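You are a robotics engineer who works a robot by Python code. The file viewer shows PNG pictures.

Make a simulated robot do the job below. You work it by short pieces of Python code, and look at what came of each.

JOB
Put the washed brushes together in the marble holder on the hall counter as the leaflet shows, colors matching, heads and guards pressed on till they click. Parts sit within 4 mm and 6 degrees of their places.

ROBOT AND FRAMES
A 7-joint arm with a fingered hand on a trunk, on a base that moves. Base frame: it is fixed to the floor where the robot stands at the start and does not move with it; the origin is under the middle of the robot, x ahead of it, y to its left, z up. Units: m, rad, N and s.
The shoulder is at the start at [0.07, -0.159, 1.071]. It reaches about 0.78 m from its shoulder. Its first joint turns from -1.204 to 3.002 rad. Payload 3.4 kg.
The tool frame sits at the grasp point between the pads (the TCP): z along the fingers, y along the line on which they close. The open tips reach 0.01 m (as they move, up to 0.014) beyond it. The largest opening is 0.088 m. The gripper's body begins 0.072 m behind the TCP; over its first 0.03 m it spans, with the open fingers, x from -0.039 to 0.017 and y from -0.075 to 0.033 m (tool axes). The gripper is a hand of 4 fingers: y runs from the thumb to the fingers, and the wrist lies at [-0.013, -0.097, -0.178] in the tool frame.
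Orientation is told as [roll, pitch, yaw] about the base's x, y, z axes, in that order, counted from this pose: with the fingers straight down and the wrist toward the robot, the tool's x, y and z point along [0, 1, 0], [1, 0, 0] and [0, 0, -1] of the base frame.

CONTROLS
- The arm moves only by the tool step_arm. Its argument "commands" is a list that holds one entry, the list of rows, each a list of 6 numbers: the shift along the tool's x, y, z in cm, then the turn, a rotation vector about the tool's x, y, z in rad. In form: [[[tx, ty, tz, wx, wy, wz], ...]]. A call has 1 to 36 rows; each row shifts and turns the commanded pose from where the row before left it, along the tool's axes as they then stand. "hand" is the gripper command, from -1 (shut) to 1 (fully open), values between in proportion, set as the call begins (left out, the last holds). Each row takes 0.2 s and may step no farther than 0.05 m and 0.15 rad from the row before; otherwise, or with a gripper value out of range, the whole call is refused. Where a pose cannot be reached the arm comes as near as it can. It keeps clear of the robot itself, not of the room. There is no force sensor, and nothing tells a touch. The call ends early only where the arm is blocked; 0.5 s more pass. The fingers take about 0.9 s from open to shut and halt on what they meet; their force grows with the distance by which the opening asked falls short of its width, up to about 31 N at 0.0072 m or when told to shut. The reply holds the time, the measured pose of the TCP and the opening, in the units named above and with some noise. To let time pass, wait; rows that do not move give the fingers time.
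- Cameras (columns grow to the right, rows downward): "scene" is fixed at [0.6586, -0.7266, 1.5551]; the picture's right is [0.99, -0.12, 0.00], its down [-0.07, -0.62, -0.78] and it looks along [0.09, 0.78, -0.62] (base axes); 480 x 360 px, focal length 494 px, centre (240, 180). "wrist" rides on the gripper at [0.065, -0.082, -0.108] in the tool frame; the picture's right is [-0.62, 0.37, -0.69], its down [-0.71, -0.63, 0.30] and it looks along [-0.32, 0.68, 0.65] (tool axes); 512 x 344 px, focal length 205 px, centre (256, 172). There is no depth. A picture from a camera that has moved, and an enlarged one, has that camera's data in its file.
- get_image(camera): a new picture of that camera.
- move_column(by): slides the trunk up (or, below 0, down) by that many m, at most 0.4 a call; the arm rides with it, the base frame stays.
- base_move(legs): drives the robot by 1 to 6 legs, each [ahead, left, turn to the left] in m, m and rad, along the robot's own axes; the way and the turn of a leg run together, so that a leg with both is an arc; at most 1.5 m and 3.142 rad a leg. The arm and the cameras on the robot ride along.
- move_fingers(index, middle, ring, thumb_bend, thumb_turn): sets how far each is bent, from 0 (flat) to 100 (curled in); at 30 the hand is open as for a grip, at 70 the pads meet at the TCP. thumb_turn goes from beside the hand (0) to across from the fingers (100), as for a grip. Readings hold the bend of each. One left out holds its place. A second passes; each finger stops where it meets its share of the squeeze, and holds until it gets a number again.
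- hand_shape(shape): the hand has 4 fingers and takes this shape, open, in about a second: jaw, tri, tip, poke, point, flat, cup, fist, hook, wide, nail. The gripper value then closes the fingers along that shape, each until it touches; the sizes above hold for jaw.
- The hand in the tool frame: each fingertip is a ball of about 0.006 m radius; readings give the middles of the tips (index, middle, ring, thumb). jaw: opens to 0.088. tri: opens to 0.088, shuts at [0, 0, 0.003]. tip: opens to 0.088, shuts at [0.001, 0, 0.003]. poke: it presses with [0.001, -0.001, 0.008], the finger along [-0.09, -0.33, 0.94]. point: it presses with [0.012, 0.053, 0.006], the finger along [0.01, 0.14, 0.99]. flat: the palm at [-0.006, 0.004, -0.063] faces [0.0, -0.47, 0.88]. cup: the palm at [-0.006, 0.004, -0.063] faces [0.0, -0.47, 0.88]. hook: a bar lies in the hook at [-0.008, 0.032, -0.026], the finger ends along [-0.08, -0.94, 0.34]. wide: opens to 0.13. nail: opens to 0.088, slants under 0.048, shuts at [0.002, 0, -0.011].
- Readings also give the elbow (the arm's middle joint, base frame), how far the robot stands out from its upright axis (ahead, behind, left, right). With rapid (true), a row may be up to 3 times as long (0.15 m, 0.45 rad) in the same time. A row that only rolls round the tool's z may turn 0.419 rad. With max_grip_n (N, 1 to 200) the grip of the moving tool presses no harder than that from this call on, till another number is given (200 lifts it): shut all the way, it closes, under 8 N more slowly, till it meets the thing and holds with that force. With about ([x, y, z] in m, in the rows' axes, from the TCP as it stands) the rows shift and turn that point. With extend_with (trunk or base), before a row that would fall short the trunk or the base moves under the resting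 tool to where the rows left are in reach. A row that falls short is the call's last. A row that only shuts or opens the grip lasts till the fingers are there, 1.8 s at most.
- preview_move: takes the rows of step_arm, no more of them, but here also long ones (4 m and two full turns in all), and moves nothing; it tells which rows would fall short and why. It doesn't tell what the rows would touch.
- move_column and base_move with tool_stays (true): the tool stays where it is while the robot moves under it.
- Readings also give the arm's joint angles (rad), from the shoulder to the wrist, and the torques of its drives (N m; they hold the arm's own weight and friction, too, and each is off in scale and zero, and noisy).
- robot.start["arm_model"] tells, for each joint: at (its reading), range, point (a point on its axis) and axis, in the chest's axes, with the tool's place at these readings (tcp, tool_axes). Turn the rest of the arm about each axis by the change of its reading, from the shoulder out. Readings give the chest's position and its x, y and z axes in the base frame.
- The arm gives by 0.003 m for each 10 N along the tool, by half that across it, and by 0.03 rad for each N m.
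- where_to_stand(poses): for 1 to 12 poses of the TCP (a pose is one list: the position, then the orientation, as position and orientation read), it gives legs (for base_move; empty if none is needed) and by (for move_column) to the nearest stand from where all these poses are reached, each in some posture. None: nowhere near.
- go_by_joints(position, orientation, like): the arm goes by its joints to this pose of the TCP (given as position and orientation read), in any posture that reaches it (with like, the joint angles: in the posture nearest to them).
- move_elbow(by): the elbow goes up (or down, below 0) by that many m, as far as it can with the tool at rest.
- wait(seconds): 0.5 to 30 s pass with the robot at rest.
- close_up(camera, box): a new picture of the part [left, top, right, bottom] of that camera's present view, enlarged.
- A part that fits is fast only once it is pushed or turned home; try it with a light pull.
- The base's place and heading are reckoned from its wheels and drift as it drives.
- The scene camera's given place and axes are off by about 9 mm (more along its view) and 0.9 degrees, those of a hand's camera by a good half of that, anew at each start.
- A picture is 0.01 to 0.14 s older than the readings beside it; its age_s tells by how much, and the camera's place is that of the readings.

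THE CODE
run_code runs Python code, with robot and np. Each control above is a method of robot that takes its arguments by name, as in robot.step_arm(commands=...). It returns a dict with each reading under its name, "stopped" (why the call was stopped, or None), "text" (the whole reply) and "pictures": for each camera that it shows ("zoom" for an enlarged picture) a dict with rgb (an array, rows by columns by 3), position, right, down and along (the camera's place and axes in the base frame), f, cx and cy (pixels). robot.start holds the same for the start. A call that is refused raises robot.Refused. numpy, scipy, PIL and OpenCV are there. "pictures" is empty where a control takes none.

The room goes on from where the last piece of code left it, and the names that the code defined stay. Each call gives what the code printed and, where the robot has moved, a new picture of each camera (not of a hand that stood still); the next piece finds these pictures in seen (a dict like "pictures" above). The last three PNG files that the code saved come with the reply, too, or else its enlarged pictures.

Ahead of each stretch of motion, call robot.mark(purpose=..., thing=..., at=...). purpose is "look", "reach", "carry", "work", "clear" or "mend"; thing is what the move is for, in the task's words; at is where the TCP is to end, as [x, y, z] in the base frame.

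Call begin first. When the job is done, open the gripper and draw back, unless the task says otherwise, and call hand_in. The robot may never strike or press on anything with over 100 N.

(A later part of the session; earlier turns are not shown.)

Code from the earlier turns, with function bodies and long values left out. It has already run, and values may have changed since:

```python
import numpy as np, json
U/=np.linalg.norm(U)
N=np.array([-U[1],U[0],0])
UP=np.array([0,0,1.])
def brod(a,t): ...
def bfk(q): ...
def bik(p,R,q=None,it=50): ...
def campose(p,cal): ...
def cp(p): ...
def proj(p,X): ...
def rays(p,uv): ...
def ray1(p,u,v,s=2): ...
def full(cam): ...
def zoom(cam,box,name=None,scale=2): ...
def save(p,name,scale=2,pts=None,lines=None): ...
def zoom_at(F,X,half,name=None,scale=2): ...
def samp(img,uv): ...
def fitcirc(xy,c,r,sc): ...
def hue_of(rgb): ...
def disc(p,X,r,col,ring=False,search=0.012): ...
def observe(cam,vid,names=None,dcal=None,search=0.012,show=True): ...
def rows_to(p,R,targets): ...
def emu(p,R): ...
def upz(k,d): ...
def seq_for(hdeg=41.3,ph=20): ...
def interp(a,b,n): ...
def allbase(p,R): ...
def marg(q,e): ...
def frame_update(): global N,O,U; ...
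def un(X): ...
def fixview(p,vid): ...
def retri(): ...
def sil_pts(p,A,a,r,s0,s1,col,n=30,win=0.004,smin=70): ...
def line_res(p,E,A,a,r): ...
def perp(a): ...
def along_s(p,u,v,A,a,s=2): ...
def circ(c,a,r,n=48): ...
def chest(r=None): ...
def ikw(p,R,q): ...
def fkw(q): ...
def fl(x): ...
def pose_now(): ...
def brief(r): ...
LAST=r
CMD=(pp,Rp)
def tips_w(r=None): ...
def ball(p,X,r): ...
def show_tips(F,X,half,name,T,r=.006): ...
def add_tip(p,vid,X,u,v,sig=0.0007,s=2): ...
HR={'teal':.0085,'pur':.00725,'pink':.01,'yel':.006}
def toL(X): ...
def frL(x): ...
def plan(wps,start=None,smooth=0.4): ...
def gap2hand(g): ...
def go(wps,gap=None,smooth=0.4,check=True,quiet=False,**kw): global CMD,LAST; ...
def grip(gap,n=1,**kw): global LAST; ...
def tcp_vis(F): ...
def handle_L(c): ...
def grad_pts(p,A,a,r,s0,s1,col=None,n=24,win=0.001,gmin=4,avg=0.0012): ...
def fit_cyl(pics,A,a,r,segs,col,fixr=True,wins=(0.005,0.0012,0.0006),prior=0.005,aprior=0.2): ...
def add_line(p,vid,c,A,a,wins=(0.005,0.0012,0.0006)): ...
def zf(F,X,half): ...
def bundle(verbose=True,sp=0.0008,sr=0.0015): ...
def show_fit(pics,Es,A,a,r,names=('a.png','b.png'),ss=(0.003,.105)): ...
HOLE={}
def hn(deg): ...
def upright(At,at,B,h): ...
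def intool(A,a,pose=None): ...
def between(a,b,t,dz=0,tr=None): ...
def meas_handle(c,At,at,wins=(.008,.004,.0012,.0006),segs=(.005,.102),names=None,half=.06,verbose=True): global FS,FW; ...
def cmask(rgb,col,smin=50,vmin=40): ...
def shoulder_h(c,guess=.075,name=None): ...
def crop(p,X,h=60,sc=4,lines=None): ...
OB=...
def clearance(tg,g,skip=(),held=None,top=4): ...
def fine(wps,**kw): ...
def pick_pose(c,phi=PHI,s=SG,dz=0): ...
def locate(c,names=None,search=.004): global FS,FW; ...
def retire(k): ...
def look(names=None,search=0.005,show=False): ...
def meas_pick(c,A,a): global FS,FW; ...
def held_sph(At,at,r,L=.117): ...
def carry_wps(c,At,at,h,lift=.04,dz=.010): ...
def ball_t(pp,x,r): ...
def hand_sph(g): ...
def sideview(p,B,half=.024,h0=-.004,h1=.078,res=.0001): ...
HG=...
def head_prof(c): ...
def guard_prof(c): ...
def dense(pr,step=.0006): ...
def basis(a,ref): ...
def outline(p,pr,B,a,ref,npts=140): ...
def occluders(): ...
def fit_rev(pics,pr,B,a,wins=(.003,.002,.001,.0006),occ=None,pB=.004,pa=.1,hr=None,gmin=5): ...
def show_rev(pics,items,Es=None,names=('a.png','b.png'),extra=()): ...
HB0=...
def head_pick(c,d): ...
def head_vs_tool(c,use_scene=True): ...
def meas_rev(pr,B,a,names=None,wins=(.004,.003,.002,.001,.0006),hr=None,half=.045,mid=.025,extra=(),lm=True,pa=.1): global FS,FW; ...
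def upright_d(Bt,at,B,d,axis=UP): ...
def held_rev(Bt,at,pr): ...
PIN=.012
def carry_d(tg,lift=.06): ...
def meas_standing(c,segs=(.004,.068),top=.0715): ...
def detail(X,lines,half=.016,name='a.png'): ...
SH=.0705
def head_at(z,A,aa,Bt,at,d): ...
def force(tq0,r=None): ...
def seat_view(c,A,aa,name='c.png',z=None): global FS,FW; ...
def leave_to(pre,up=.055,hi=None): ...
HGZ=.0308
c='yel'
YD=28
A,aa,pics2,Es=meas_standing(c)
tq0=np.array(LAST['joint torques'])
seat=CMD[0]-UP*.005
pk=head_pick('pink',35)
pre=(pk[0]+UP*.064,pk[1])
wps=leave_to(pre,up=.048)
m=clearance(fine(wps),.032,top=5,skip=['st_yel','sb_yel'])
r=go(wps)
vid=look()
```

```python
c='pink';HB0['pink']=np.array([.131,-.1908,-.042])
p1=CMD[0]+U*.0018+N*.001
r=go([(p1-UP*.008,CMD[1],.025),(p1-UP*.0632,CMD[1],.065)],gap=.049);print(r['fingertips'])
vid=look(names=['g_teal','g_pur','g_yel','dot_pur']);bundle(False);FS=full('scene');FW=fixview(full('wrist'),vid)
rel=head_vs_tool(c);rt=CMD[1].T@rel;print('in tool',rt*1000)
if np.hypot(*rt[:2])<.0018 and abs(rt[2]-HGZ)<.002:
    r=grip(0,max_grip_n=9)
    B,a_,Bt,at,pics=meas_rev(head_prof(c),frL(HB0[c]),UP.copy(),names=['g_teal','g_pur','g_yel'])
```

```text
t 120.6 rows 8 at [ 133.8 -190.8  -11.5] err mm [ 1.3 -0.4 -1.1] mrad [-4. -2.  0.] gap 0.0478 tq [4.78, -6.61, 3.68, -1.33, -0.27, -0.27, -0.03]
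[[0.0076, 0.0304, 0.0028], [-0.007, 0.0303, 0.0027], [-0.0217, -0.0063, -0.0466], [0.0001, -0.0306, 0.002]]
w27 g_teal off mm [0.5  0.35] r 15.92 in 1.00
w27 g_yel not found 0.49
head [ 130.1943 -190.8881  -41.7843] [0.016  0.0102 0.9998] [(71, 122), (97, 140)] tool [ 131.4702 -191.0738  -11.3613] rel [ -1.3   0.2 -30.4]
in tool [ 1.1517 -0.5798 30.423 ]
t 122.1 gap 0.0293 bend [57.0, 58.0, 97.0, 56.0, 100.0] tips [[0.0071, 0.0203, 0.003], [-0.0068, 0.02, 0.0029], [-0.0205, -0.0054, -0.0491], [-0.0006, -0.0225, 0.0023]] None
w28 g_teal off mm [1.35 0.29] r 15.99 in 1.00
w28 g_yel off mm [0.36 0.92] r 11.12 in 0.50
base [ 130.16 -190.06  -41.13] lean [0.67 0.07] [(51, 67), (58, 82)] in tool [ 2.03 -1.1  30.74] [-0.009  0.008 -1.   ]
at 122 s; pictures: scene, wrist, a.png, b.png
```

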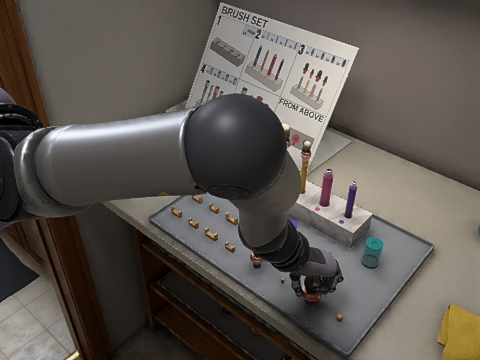

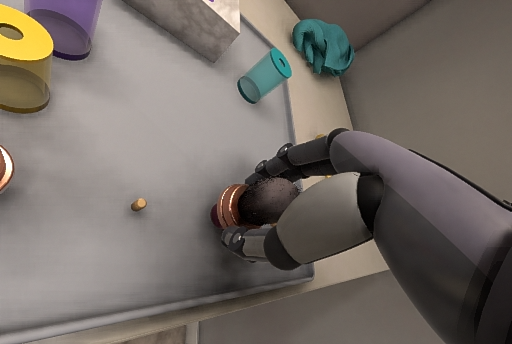

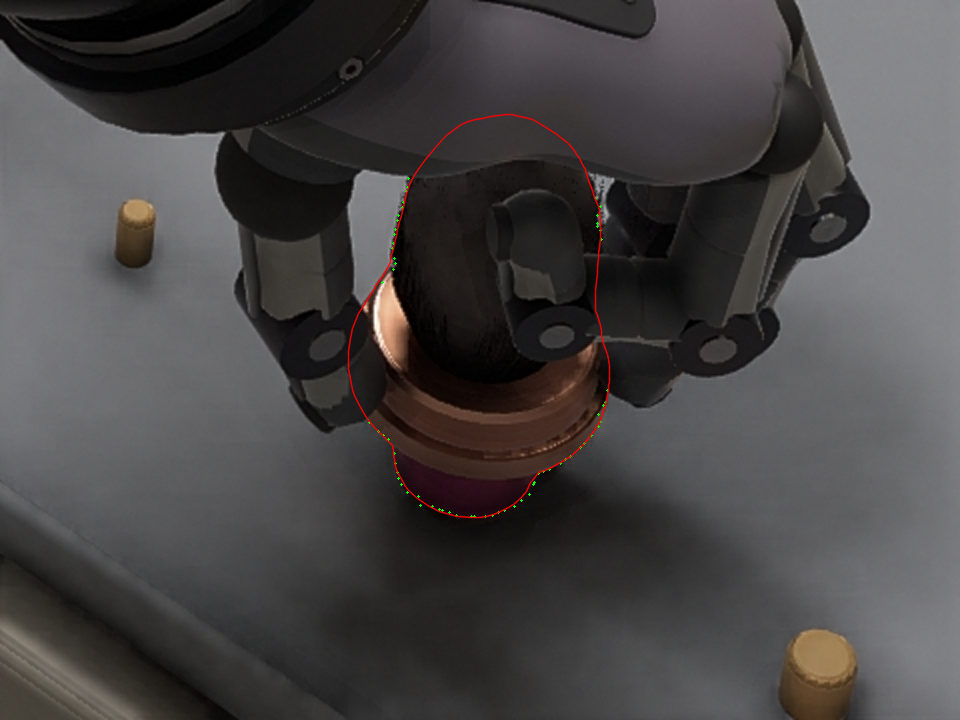

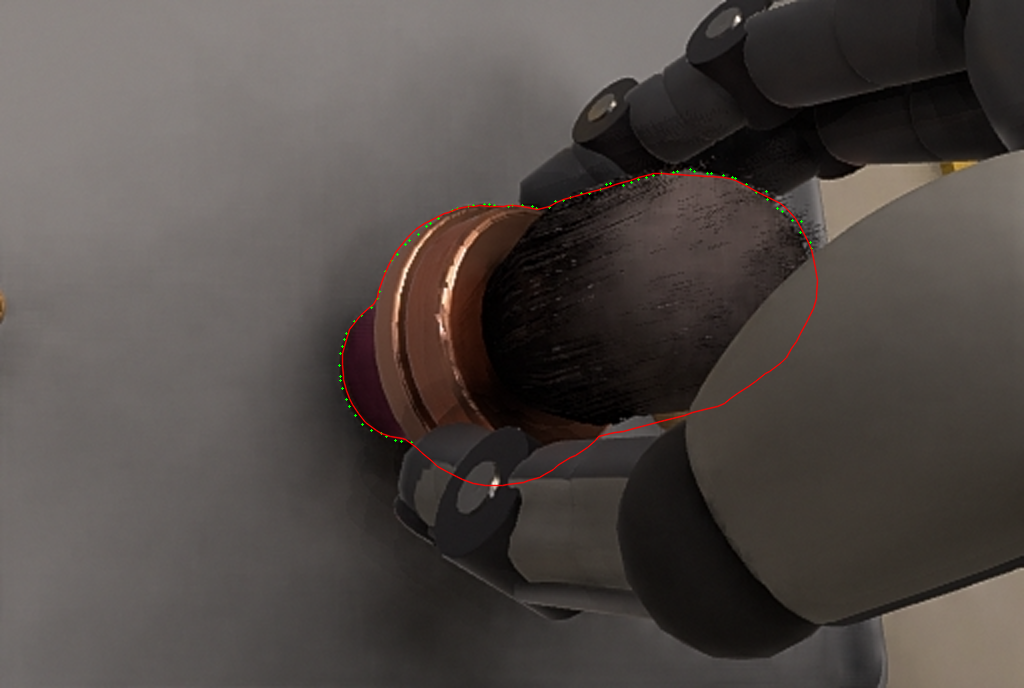

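```python
OB.pop('hd_pink');at=np.array([-.04,.025,-1]);at/=np.linalg.norm(at);Bt=np.array([.001,-.001,.003])-at*.0285
tg=upright_d(Bt,at,frL(HOLE[c])+UP*(SH+PIN+.008),YD);wps=carry_d(tg)
m=clearance(fine(wps)[6:],.031,held=held_rev(Bt,at,head_prof(c)),top=5,skip=['st_pink'])
assert m>.004
robot.mark(purpose='carry',thing='pink head',at=fl(tg[0]-UP*.02))
r=go(wps);print(r['fingertips'],r['joint angles'])
B,a_,Bt,at,pics=meas_rev(head_prof(c),tg[0]+tg[1]@Bt,UP.copy(),mid=.015,half=.05,extra=[circ(frL(HOLE[c])+UP*SH,UP,HR[c])])
A,aa,pics2,Es=meas_standing(c)
detail(A+aa*.085,[circ(A+aa*SH,aa,HR[c]-.0001),circ(A+aa*.081,aa,.0068),circ(B,a_,HG[c]['s']-.0002)],half=.022,name='c.png')
```

```text
clear: tray 23(row 0,s21), st_yel 29(row 35,s22), sb_yel 30(row 35,s22), st_pur 38(row 29,s21), st_teal 79(row 35,s22) of 36
t 125.4 rows 14 at [ 28.9   0.3 122. ] err mm [-0.5 -0.1 -0. ] mrad [-4.  3.  4.] gap 0.0262 tq [10.17, -1.97, 0.8, -4.36, -0.05, 0.03, 0.02]
[[0.0075, 0.0184, 0.0028], [-0.0088, 0.0177, 0.0034], [-0.0208, -0.004, -0.0538], [-0.0007, -0.0205, 0.0018]] [2.464, 0.15, -0.087, 1.745, -1.381, -0.278, 1.559]
w29 dot_yel off mm [-0.37  0.21] r 5.47 in 1.00
w29 dot_pink off mm [-0.48  0.22] r 5.47 in 1.00
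w29 dot_pur off mm [-0.62  0.23] r 5.47 in 1.00
w29 g_teal off mm [-0.84  0.3 ] r 15.93 in 1.00
base [28.24  0.95 90.79] lean [-0.25  0.41] [(76, 90), (68, 83)] in tool [ 2.5  -0.86 31.18] [-0.033  0.029 -0.999]
pink foot [-0.23  0.27  0.  ] at shoulder: [-0.1   0.29 71.5 ] r 9.69 [(19, 21, 48), (24, 20, 48)]
at 125 s; pictures: scene, wrist, a.png, b.png, c.png
```

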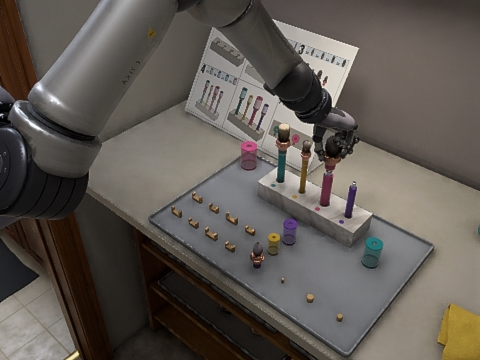

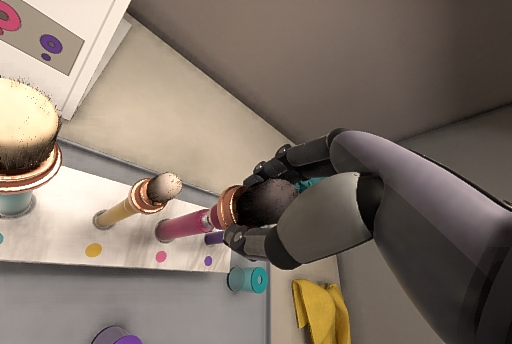

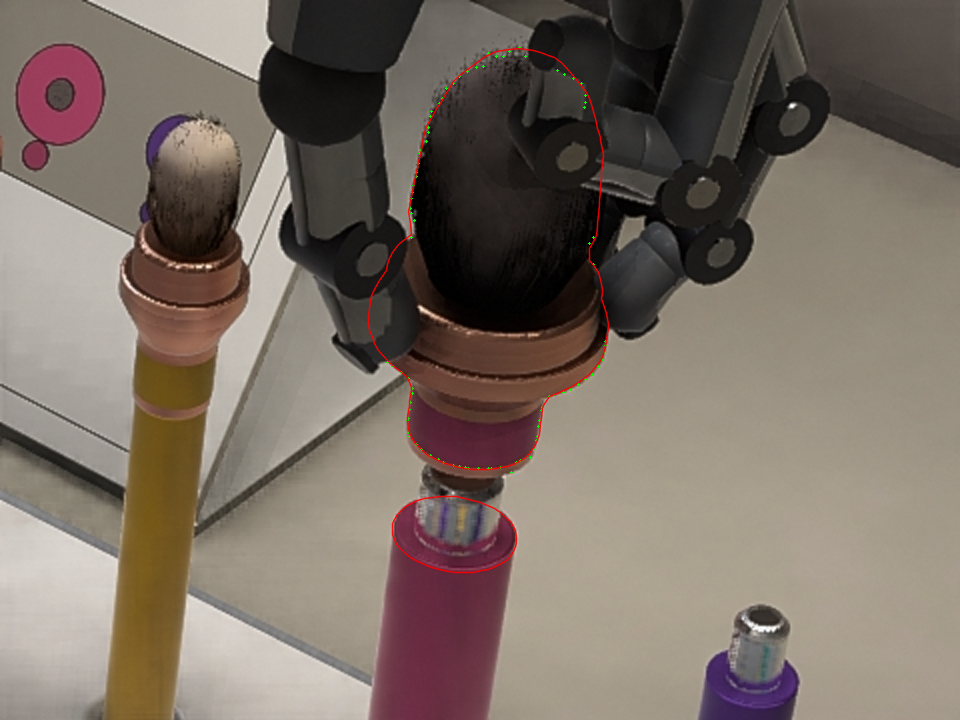

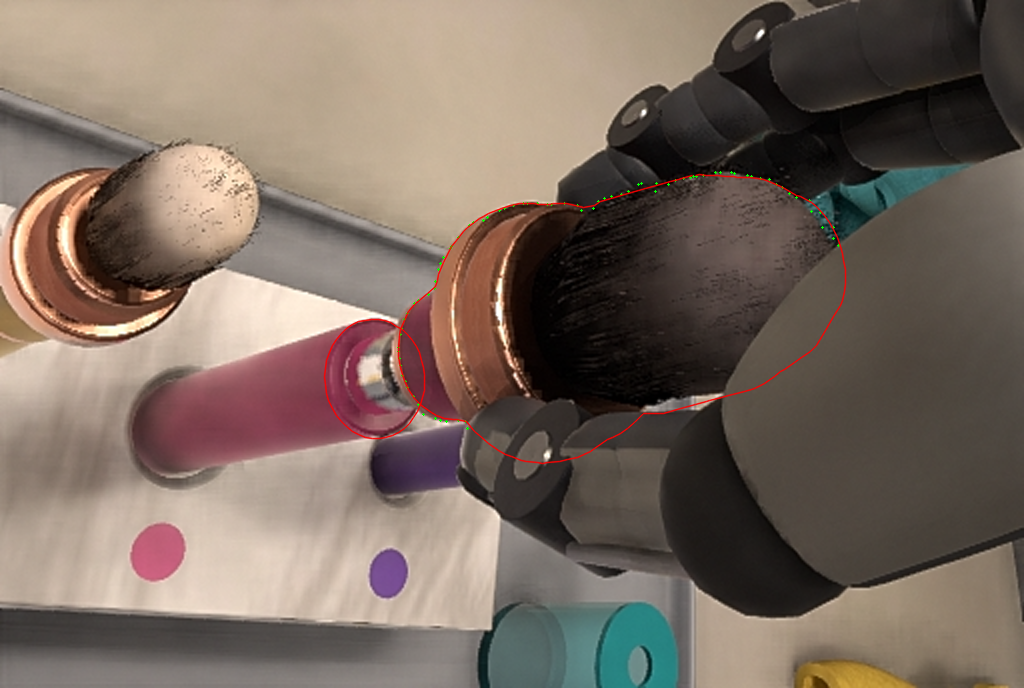

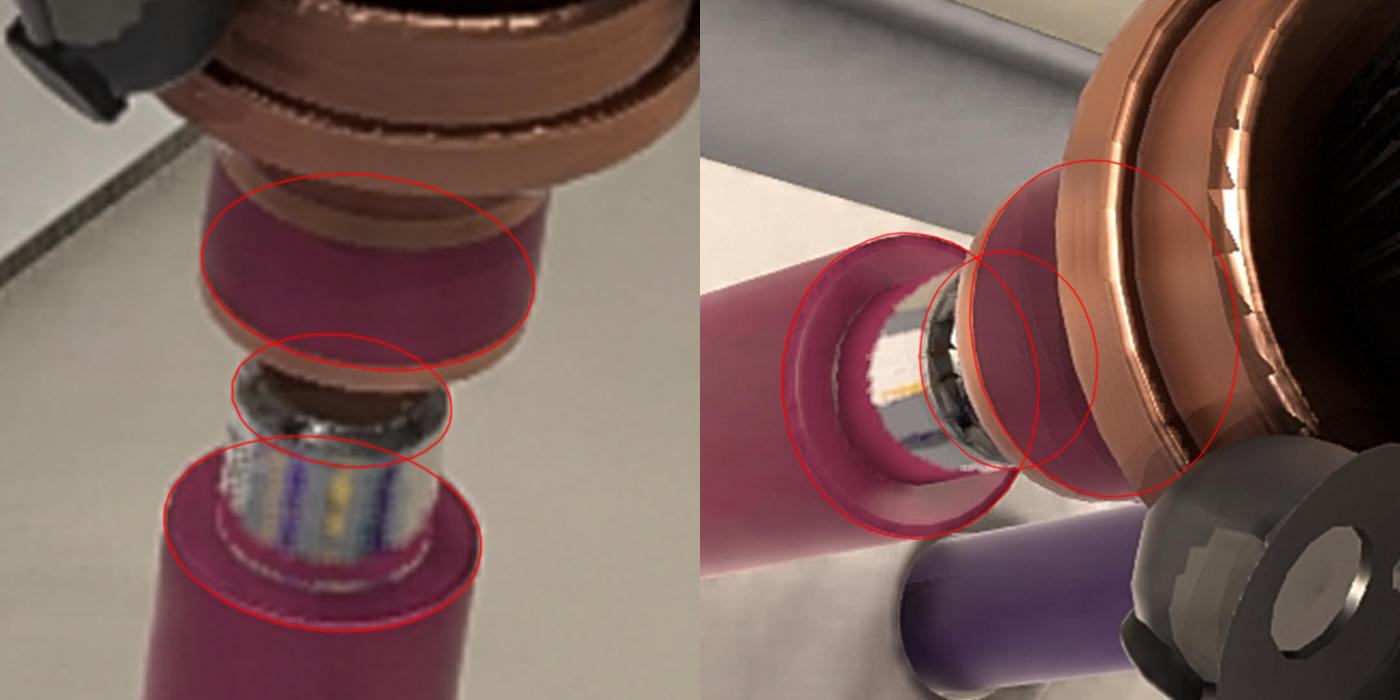

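```python
RIM=.0015;tq0=np.array(LAST['joint torques'])
t1=head_at(SH+.0145,A,aa,Bt,at,YD);t2=head_at(SH+.0045,A,aa,Bt,at,YD)
r=go([(*t1,.015,.12),(*t2,.017)],smooth=.3);F=force(tq0);e=(pose_now()[0]-CMD[0])[2];print(r['fingertips'],'F',F)
seat=CMD[0]-UP*.0045
if e<.003:
    robot.mark(purpose='work',thing='pink head',at=fl(seat))
    r=go([(seat-UP*.0075,CMD[1],.013)],smooth=.2);print(r['fingertips'],'F',force(tq0))
seat_view(c,A,aa,'a.png')
```

```text
t 126.9 rows 6 at [ 29.6  -0.8 110.1] err mm [ 0.2 -0.4  2.4] mrad [-5.  3. -0.] gap 0.0266 tq [8.68, -1.31, -0.08, -2.47, -0.07, 0.13, 0.03]
[[0.0075, 0.0184, 0.0028], [-0.0088, 0.0177, 0.0034], [-0.0208, -0.004, -0.0538], [-0.0009, -0.0209, 0.0012]] F [0.1 1.3 3.3]
t 128.3 rows 6 at [ 29.7  -0.4 102.8] err mm [0.4 0.1 7.1] mrad [-12.   4.   4.] gap 0.0268 tq [3.95, -0.37, 0.45, -0.02, 0.06, 0.34, -0.03]
[[0.0075, 0.0184, 0.0028], [-0.0088, 0.0177, 0.0034], [-0.0208, -0.004, -0.0538], [-0.0009, -0.0209, 0.0012]] F [-0.3  0.9 12.6]
at 128 s; pictures: scene, wrist, a.png
```

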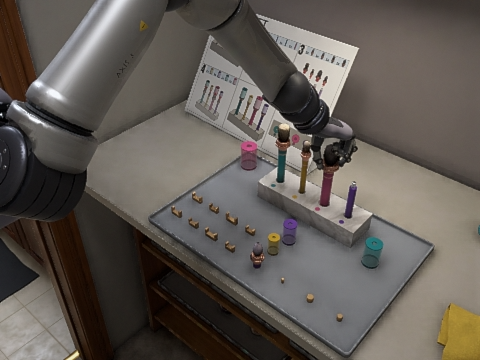

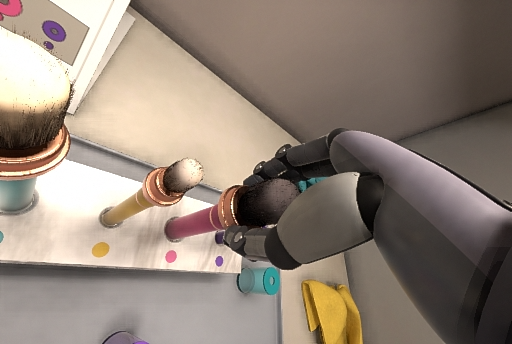

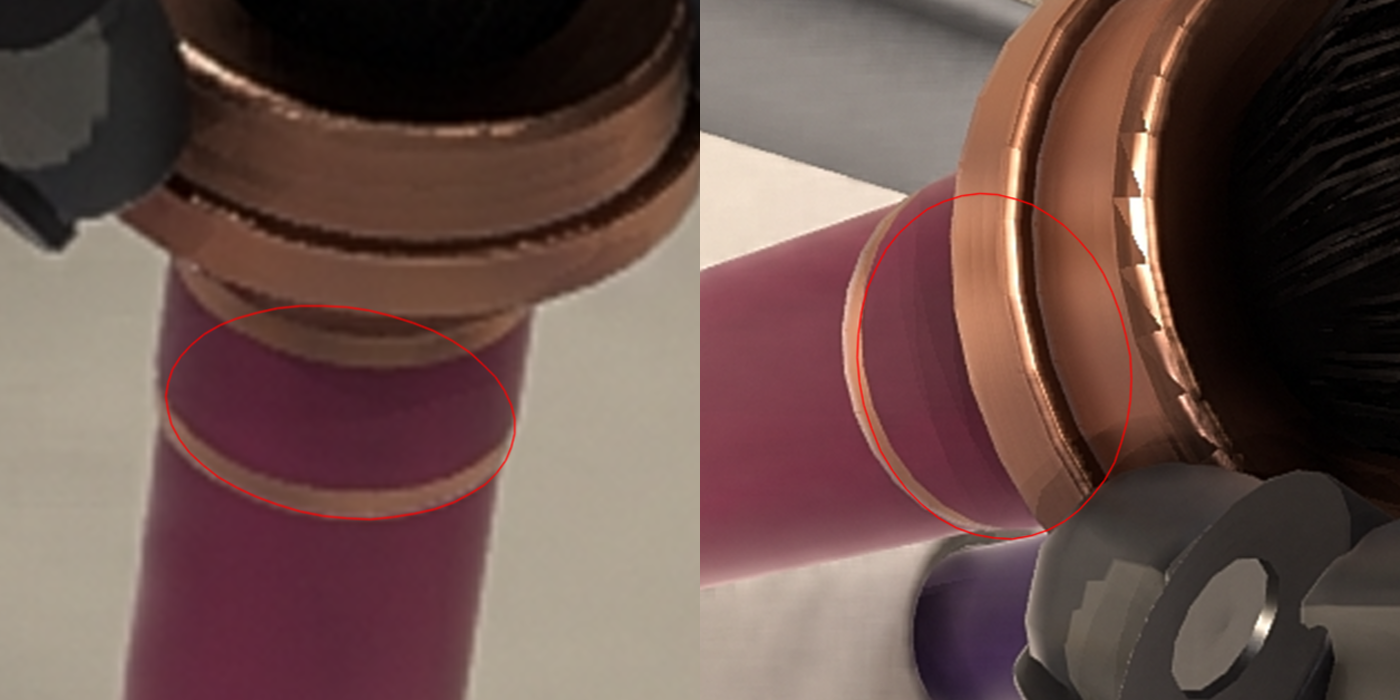

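```python
r=go([(seat+UP*.003,CMD[1],.02)],smooth=.2);print(r['fingertips'],'F',force(tq0))
seat_view(c,A,aa,'b.png')
```

```text
t 129.6 rows 4 at [ 30.3  -0.2 105.7] err mm [ 0.9  0.2 -0.5] mrad [-1.  5.  1.] gap 0.0266 tq [11.66, -1.36, -0.21, -3.81, -0.13, 0.13, 0.06]
[[0.0063, 0.0195, 0.0029], [-0.0067, 0.0188, 0.0032], [-0.0214, -0.0041, -0.0553], [0.0014, -0.0219, 0.0018]] F [ 0.6  2.6 -3. ]
at 130 s; pictures: scene, wrist, b.png
```

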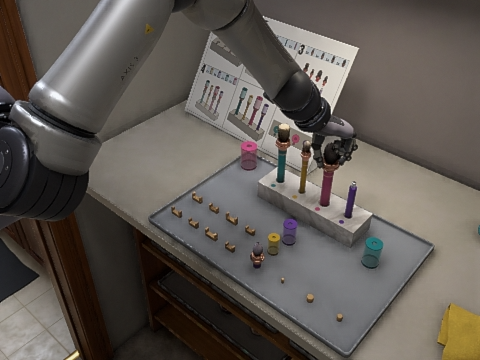

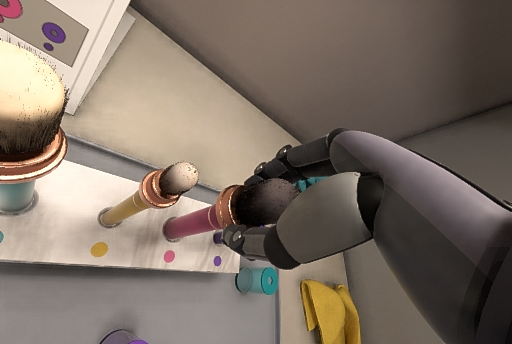

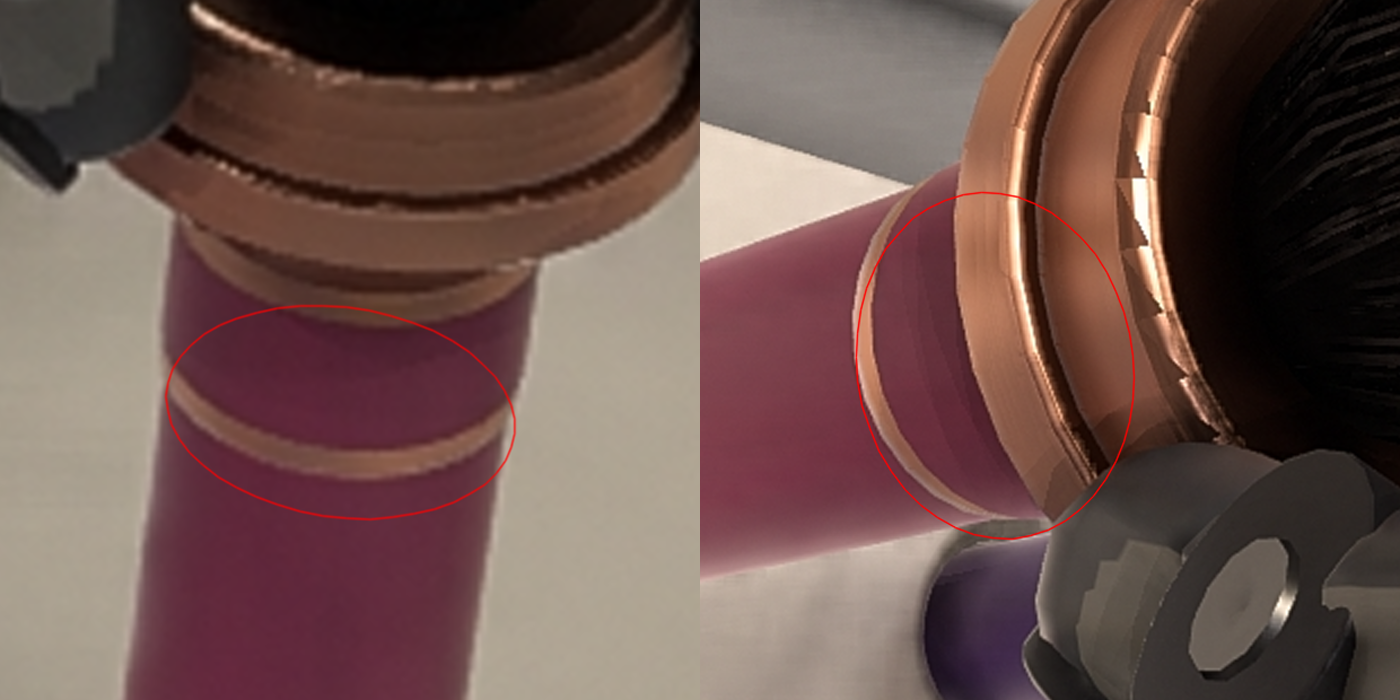

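```python
r=go([(seat-UP*.001,CMD[1],.02)],smooth=.2)
OB['st_pink']=(*HOLE['pink'][:2],.0185,SH+.031);OB['sb_pink']=(*HOLE['pink'][:2],.0147,SH+.072)
c='pur';pk=head_pick(c,58);pre=(pk[0]+UP*.055,pk[1]);wps=leave_to(pre,up=.06)
m=clearance(fine(wps),.047,top=5,skip=['st_pink','sb_pink']);clearance(fine(wps)[9:],.047,top=3);clearance([pk],.037,skip=['hd_pur']);assert m>.004
t=robot.preview_move(commands=[rows_to(*CMD,plan(wps)+[pk])])['text'];print(t);assert t.startswith('every')
robot.mark(purpose='clear',thing='pink head',at=fl(wps[0][0]))
r=grip(.047)
robot.mark(purpose='reach',thing='purple head',at=fl(pk[0]))
r=go(wps);print(r['joint angles'])
vid=look();bundle(False);FS=full('scene');FW=fixview(full('wrist'),vid)
rel=head_vs_tool(c);print('read',(frL(HB0[c])-pose_now()[0])@np.c_[U,N,UP]*1000,'cmd',(frL(HB0[c])-CMD[0])@np.c_[U,N,UP]*1000)
```

```text
t 130.2 rows 2 at [ 29.3   0.  103.2] err mm [-0.1  0.5  1. ] mrad [-3.  3.  2.] gap 0.0262 tq [9.37, -1.42, -0.02, -3.32, -0.07, 0.17, 0.05]
clear: hd_pur 19(row 38,s2), st_pur 33(row 0,s1), st_yel 34(row 0,s2), sb_yel 36(row 0,s4), g_yel 43(row 38,s0) of 39
clear: sb_pink 6(row 3,s0), hd_pur 19(row 29,s2), st_pink 35(row 0,s2) of 30
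clear: g_yel 14(row 0,s14), tray 22(row 0,s0), g_pur 47(row 0,s15), holder 120(row 0,s15) of 1
every row is in reach
fingertips at the last pose, as now bent (base frame): [[0.777, -0.096, 0.872], [0.772, -0.109, 0.872], [0.747, -0.117, 0.93], [0.736, -0.094, 0.873]]
t 131.5 gap 0.0474 bend [48.0, 48.0, 96.0, 49.0, 100.0] tips [[0.007, 0.0304, 0.004], [-0.0067, 0.0297, 0.0024], [-0.0208, -0.0067, -0.0476], [-0.0001, -0.0298, 0.0028]] None
t 134.6 rows 13 at [  10.  -191.9   43.3] err mm [-0.2 -0.8 -0.5] mrad [ 7. -2. -2.] gap 0.0471 tq [7.24, -0.93, 1.06, -1.35, -0.11, -0.4, 0.01]
[2.501, 0.204, 0.0, 2.41, -2.079, -0.733, 2.889]
w30 dot_yel off mm [ 0.47 -0.2 ] r 5.46 in 1.00
w30 dot_pink off mm [ 0.54 -0.41] r 5.48 in 1.00
w30 dot_pur off mm [ 0.61 -0.64] r 5.47 in 1.00
w30 g_teal off mm [ 0.67 -0.99] r 15.97 in 1.00
w30 g_pur off mm [ 0.24 -0.5 ] r 13.54 in 1.00
w30 g_yel off mm [ 0.05 -0.61] r 11.04 in 1.00
head [  10.3919 -191.0742  -41.561 ] [0.0042 0.0083 1.    ] [(101, 140), (104, 139)] tool [   7.5859 -191.9267   42.7805] rel [  2.8   0.9 -84.3]
read [  0.1869   0.7868 -85.2727] cmd [  0.0054  -0.0128 -85.7654]
at 135 s; pictures: scene, wrist, a.png, b.png
```

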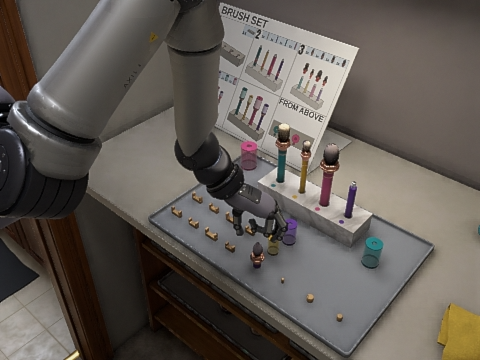

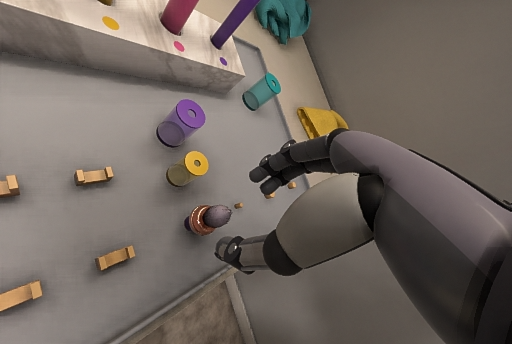

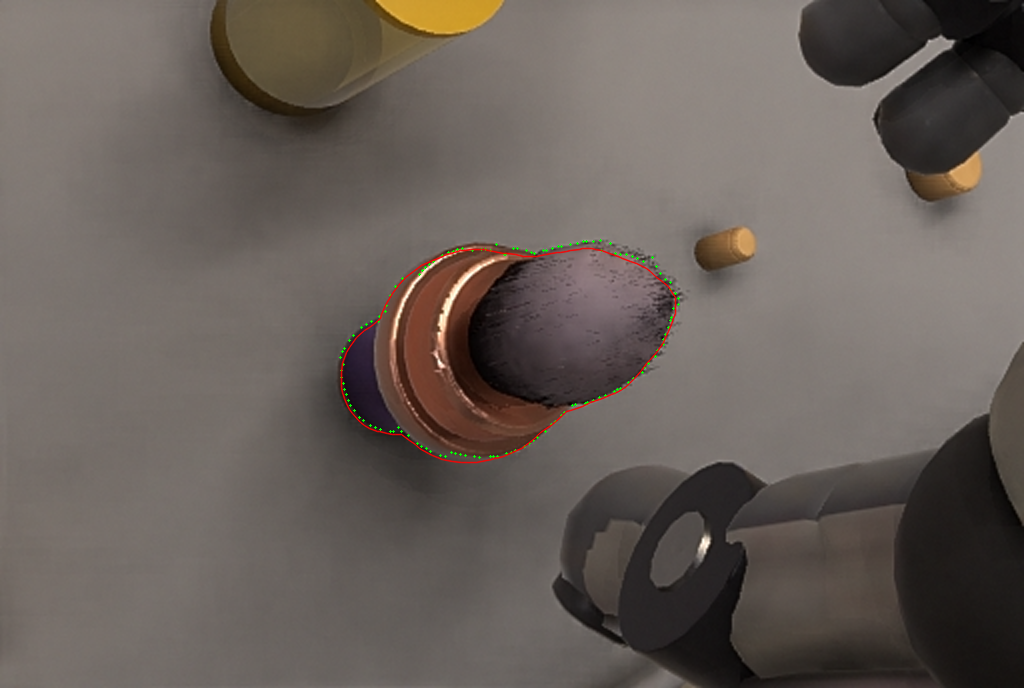

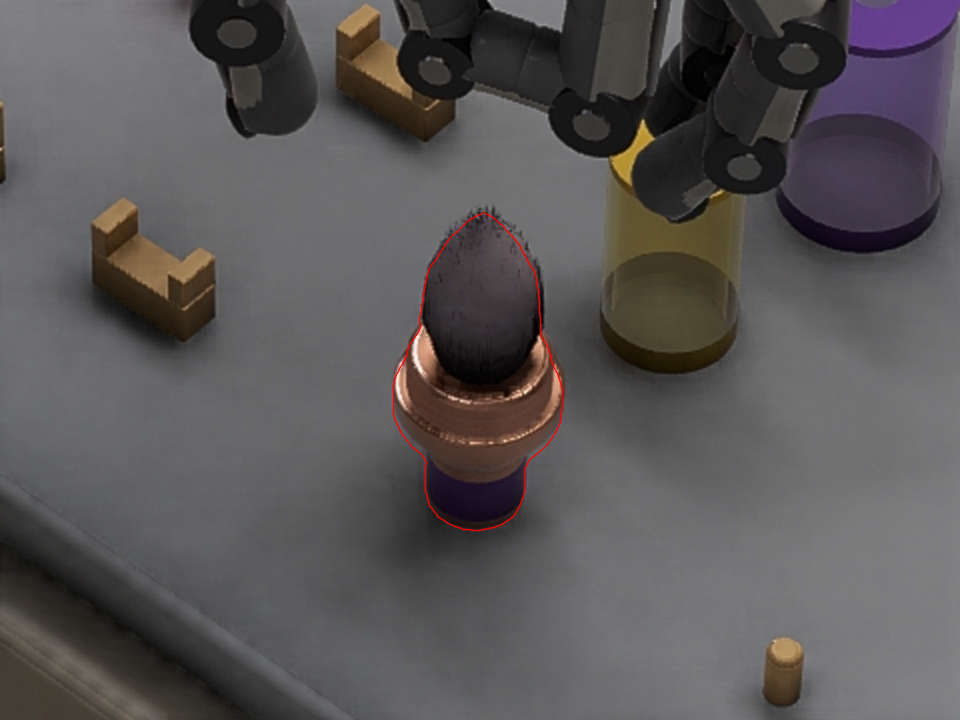

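```python
p1=CMD[0]+U*.0016+N*.0008
r=go([(p1-UP*.008,CMD[1],.03),(p1-UP*.0543,CMD[1],.065)],gap=.037);print(r['fingertips'])
vid=look(names=['g_teal','g_pur','g_yel','dot_pur','dot_pink']);bundle(False);FS=full('scene');FW=fixview(full('wrist'),vid)
rel=head_vs_tool(c);rt=CMD[1].T@rel;print('in tool',rt*1000)
if np.hypot(*rt[:2])<.002 and abs(rt[2]-HGZ)<.002:
    r=grip(0,max_grip_n=8)
    B,a_,Bt,at,pics=meas_rev(head_prof(c),frL(HB0[c]),UP.copy(),names=['g_teal','g_pur','g_yel'])
```

```text
t 136.5 rows 7 at [  12.8 -190.4  -10.1] err mm [ 1.  -0.1  0.4] mrad [ 7. -2. -2.] gap 0.0367 tq [7.83, -1.76, 2.74, -0.86, -0.1, -0.42, 0.05]
[[0.0067, 0.0243, 0.0031], [-0.0069, 0.0241, 0.003], [-0.0212, -0.0061, -0.046], [0.0, -0.0244, 0.0019]]
w31 g_teal off mm [ 3.13 -0.46] r 15.97 in 1.00
w31 g_pur off mm [2.33 0.01] r 13.57 in 1.00
w31 g_yel off mm [ 2.04 -0.15] r 11.03 in 1.00
w31 dot_pur off mm [ 2.78 -0.01] r 5.47 in 1.00
head [  10.0153 -190.6655  -40.6968] [0.0018 0.0021 1.    ] [(113, 140), (112, 139)] tool [  10.2913 -190.6816  -11.3259] rel [ -0.3   0.  -29.4]
in tool [ 0.1599 -0.2255 29.3709]
t 138.1 gap 0.0188 bend [63.0, 63.0, 98.0, 60.0, 100.0] tips [[0.0073, 0.0141, 0.0034], [-0.0069, 0.014, 0.0026], [-0.0208, -0.0069, -0.0499], [-0.0003, -0.017, 0.0016]] None
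w32 g_teal off mm [ 3.15 -0.33] r 15.98 in 1.00
w32 g_pur off mm [2.23 0.19] r 13.57 in 1.00
w32 g_yel off mm [1.93 0.01] r 11.04 in 1.00
base [   9.92 -190.62  -40.69] lean [0.82 0.49] [(66, 73), (80, 99)] in tool [ 0.73 -1.68 30.15] [-0.     0.017 -1.   ]
at 138 s; pictures: scene, wrist, a.png, b.png
```

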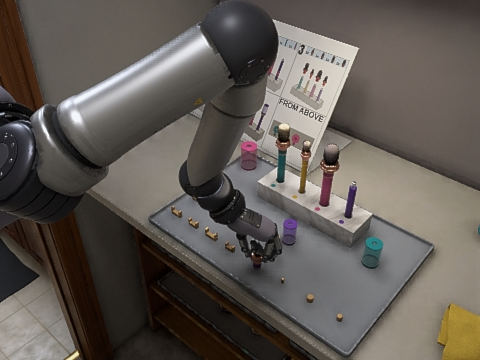

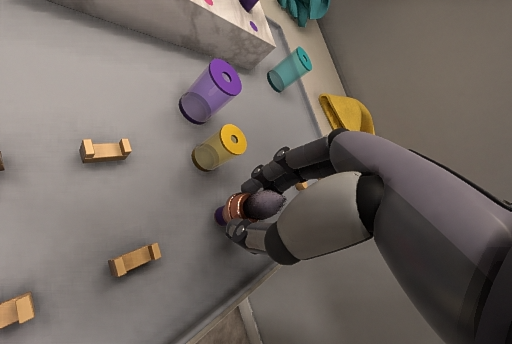

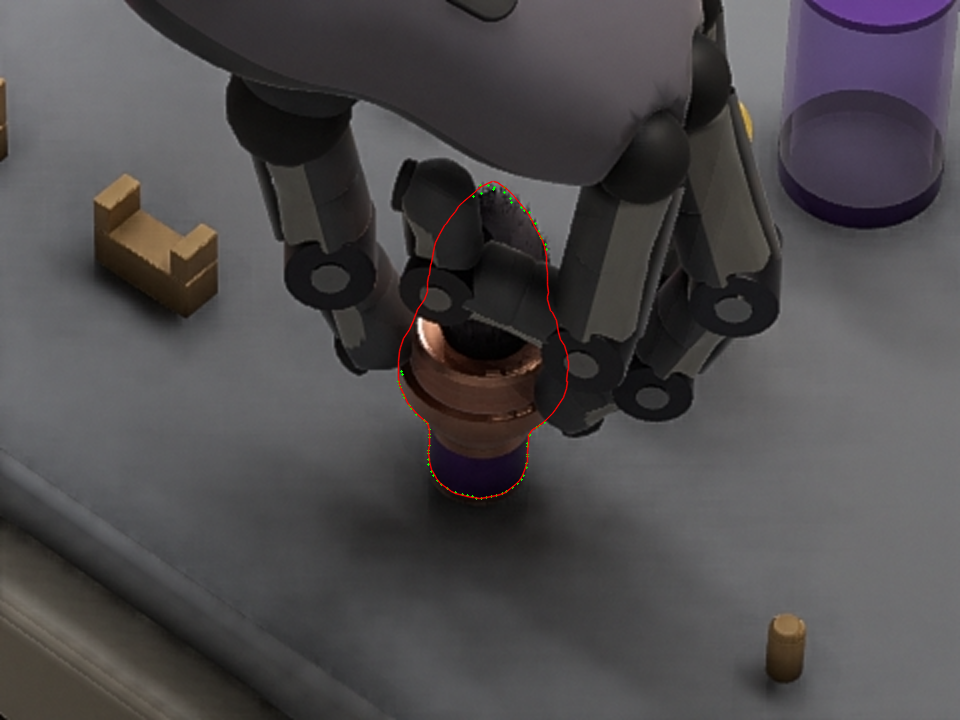

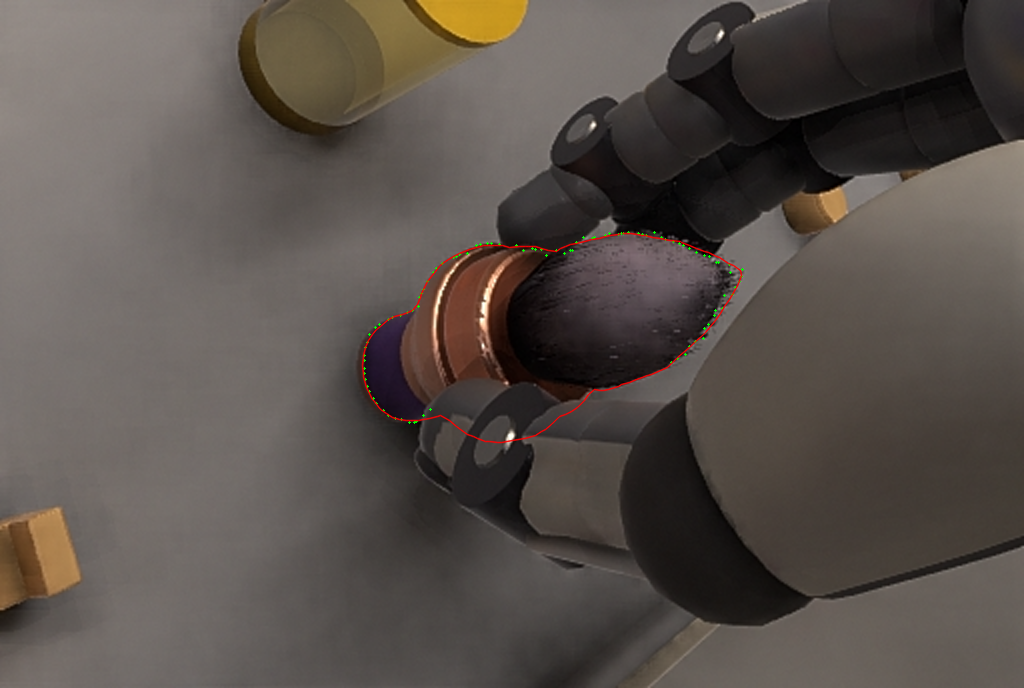

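```python
OB.pop('hd_pur');YD=24;at=np.array([-.04,.035,-1]);at/=np.linalg.norm(at);Bt=np.array([0,-.0008,.003])-at*.0285
tg=upright_d(Bt,at,frL(HOLE[c])+UP*(SH+PIN+.008),YD);wps=carry_d(tg)
m=clearance(fine(wps)[6:],.021,held=held_rev(Bt,at,head_prof(c)),top=5,skip=['st_pur'])
assert m>.004
robot.mark(purpose='carry',thing='purple head',at=fl(tg[0]-UP*.02))
r=go(wps);print(r['fingertips'],r['joint angles'])
B,a_,Bt,at,pics=meas_rev(head_prof(c),tg[0]+tg[1]@Bt,UP.copy(),mid=.015,half=.05,extra=[circ(frL(HOLE[c])+UP*SH,UP,HR[c])])
A,aa,pics2,Es=meas_standing(c)
detail(A+aa*.085,[circ(A+aa*SH,aa,HR[c]-.0001),circ(A+aa*.081,aa,.0043),circ(B,a_,HG[c]['s']-.0002)],half=.02,name='c.png')
```

```text
clear: g_yel 23(row 0,s0), tray 24(row 0,s21), st_pink 26(row 30,s22), sb_pink 26(row 28,s22), g_pur 53(row 0,s14) of 36
t 141.5 rows 14 at [ 85.9   0.7 121.5] err mm [ 1.2  0.  -0.6] mrad [ 5. -0.  2.] gap 0.0173 tq [9.81, -3.56, 3.16, -3.87, -0.14, 0.22, -0.05]
[[0.0085, 0.0121, 0.0031], [-0.0081, 0.0128, 0.0031], [-0.0207, -0.0029, -0.0557], [-0.0005, -0.0155, 0.0018]] [2.471, 0.567, 0.077, 1.681, -1.635, -0.461, 1.358]
w33 dot_pink off mm [-0.09  0.29] r 5.48 in 0.93
w33 dot_pur off mm [-0.1   0.34] r 5.48 in 1.00
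w33 g_teal off mm [-0.09  0.4 ] r 15.95 in 1.00
base [84.81  1.51 90.07] lean [-0.06  0.21] [(81, 86), (83, 100)] in tool [ 1.51 -0.32 31.93] [-0.038  0.038 -0.999]
pur foot [-0.86 -0.18  0.  ] at shoulder: [-0.84 -0.05 71.5 ] r 7.09 [(23, 24, 48), (20, 20, 48)]
at 141 s; pictures: scene, wrist, a.png, b.png, c.png
```

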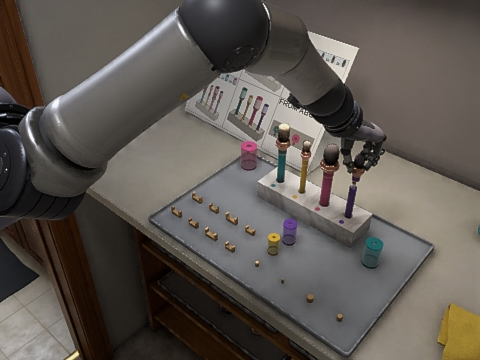

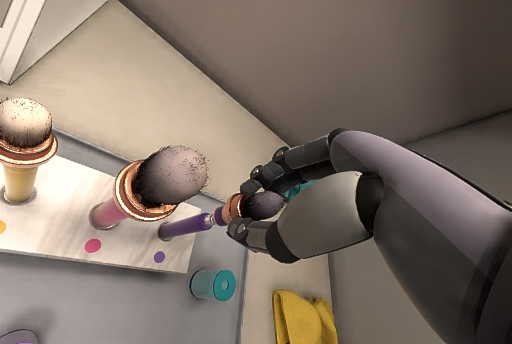

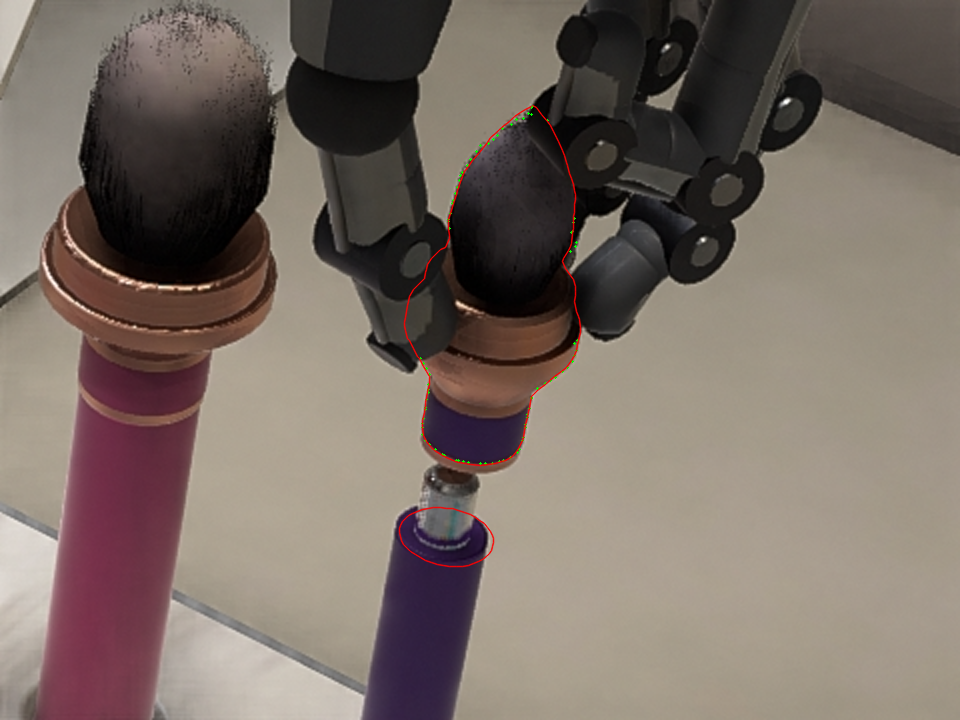

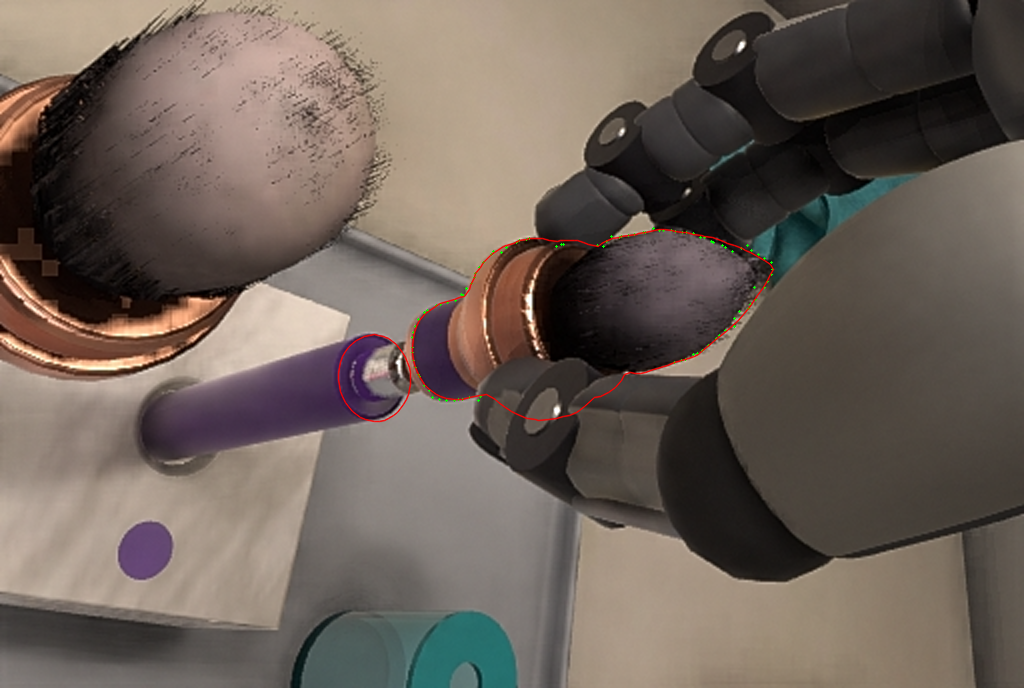

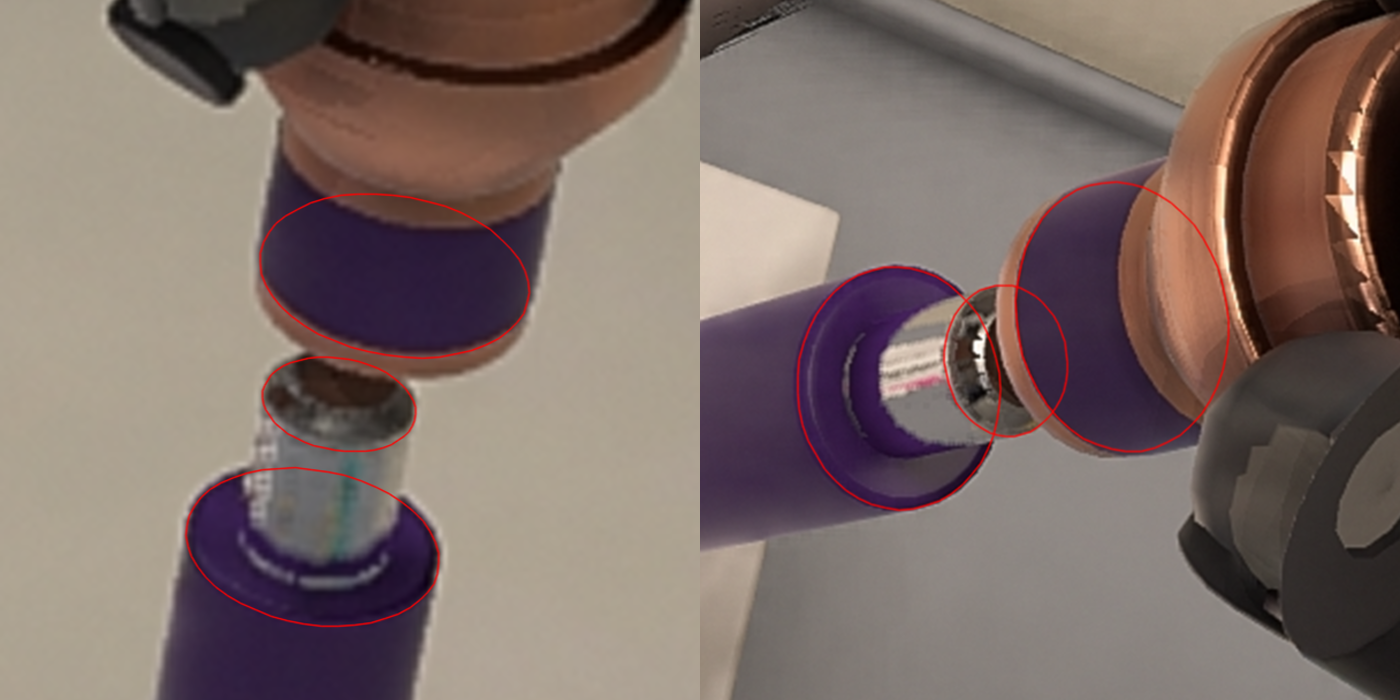

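```python
RIM=.0015;tq0=np.array(LAST['joint torques'])
t1=head_at(SH+.0145,A,aa,Bt,at,YD);t2=head_at(SH+.0045,A,aa,Bt,at,YD)
r=go([(*t1,.01,.12),(*t2,.016)],smooth=.3);F=force(tq0);e=(pose_now()[0]-CMD[0])[2];print(r['fingertips'],'F',F)
seat=CMD[0]-UP*.0045
if e<.003:
    robot.mark(purpose='work',thing='purple head',at=fl(seat))
    r=go([(seat-UP*.008,CMD[1],.013)],smooth=.2);print(r['fingertips'],'F',force(tq0))
seat_view(c,A,aa,'a.png')
```

```text
t 143.3 rows 7 at [ 83.6   0.2 108.9] err mm [-0.   1.1  0.4] mrad [3. 3. 2.] gap 0.0173 tq [9.22, -3.19, 2.53, -2.66, -0.1, 0.19, 0.0]
[[0.0085, 0.0121, 0.0031], [-0.0081, 0.0128, 0.0031], [-0.0207, -0.0029, -0.0557], [-0.0005, -0.0155, 0.0018]] F [0.5 1.2 1.5]
t 145.0 rows 6 at [ 83.7  -0.5 102.9] err mm [0.1 0.5 6.9] mrad [-7.  1.  2.] gap 0.0169 tq [2.25, -2.62, 1.36, 0.28, 0.41, 0.17, -0.02]
[[0.0074, 0.0128, 0.0027], [-0.0064, 0.013, 0.0031], [-0.0207, -0.0029, -0.0557], [-0.0005, -0.0155, 0.0018]] F [ 0.8 -0.4 14.5]
at 145 s; pictures: scene, wrist, a.png
```

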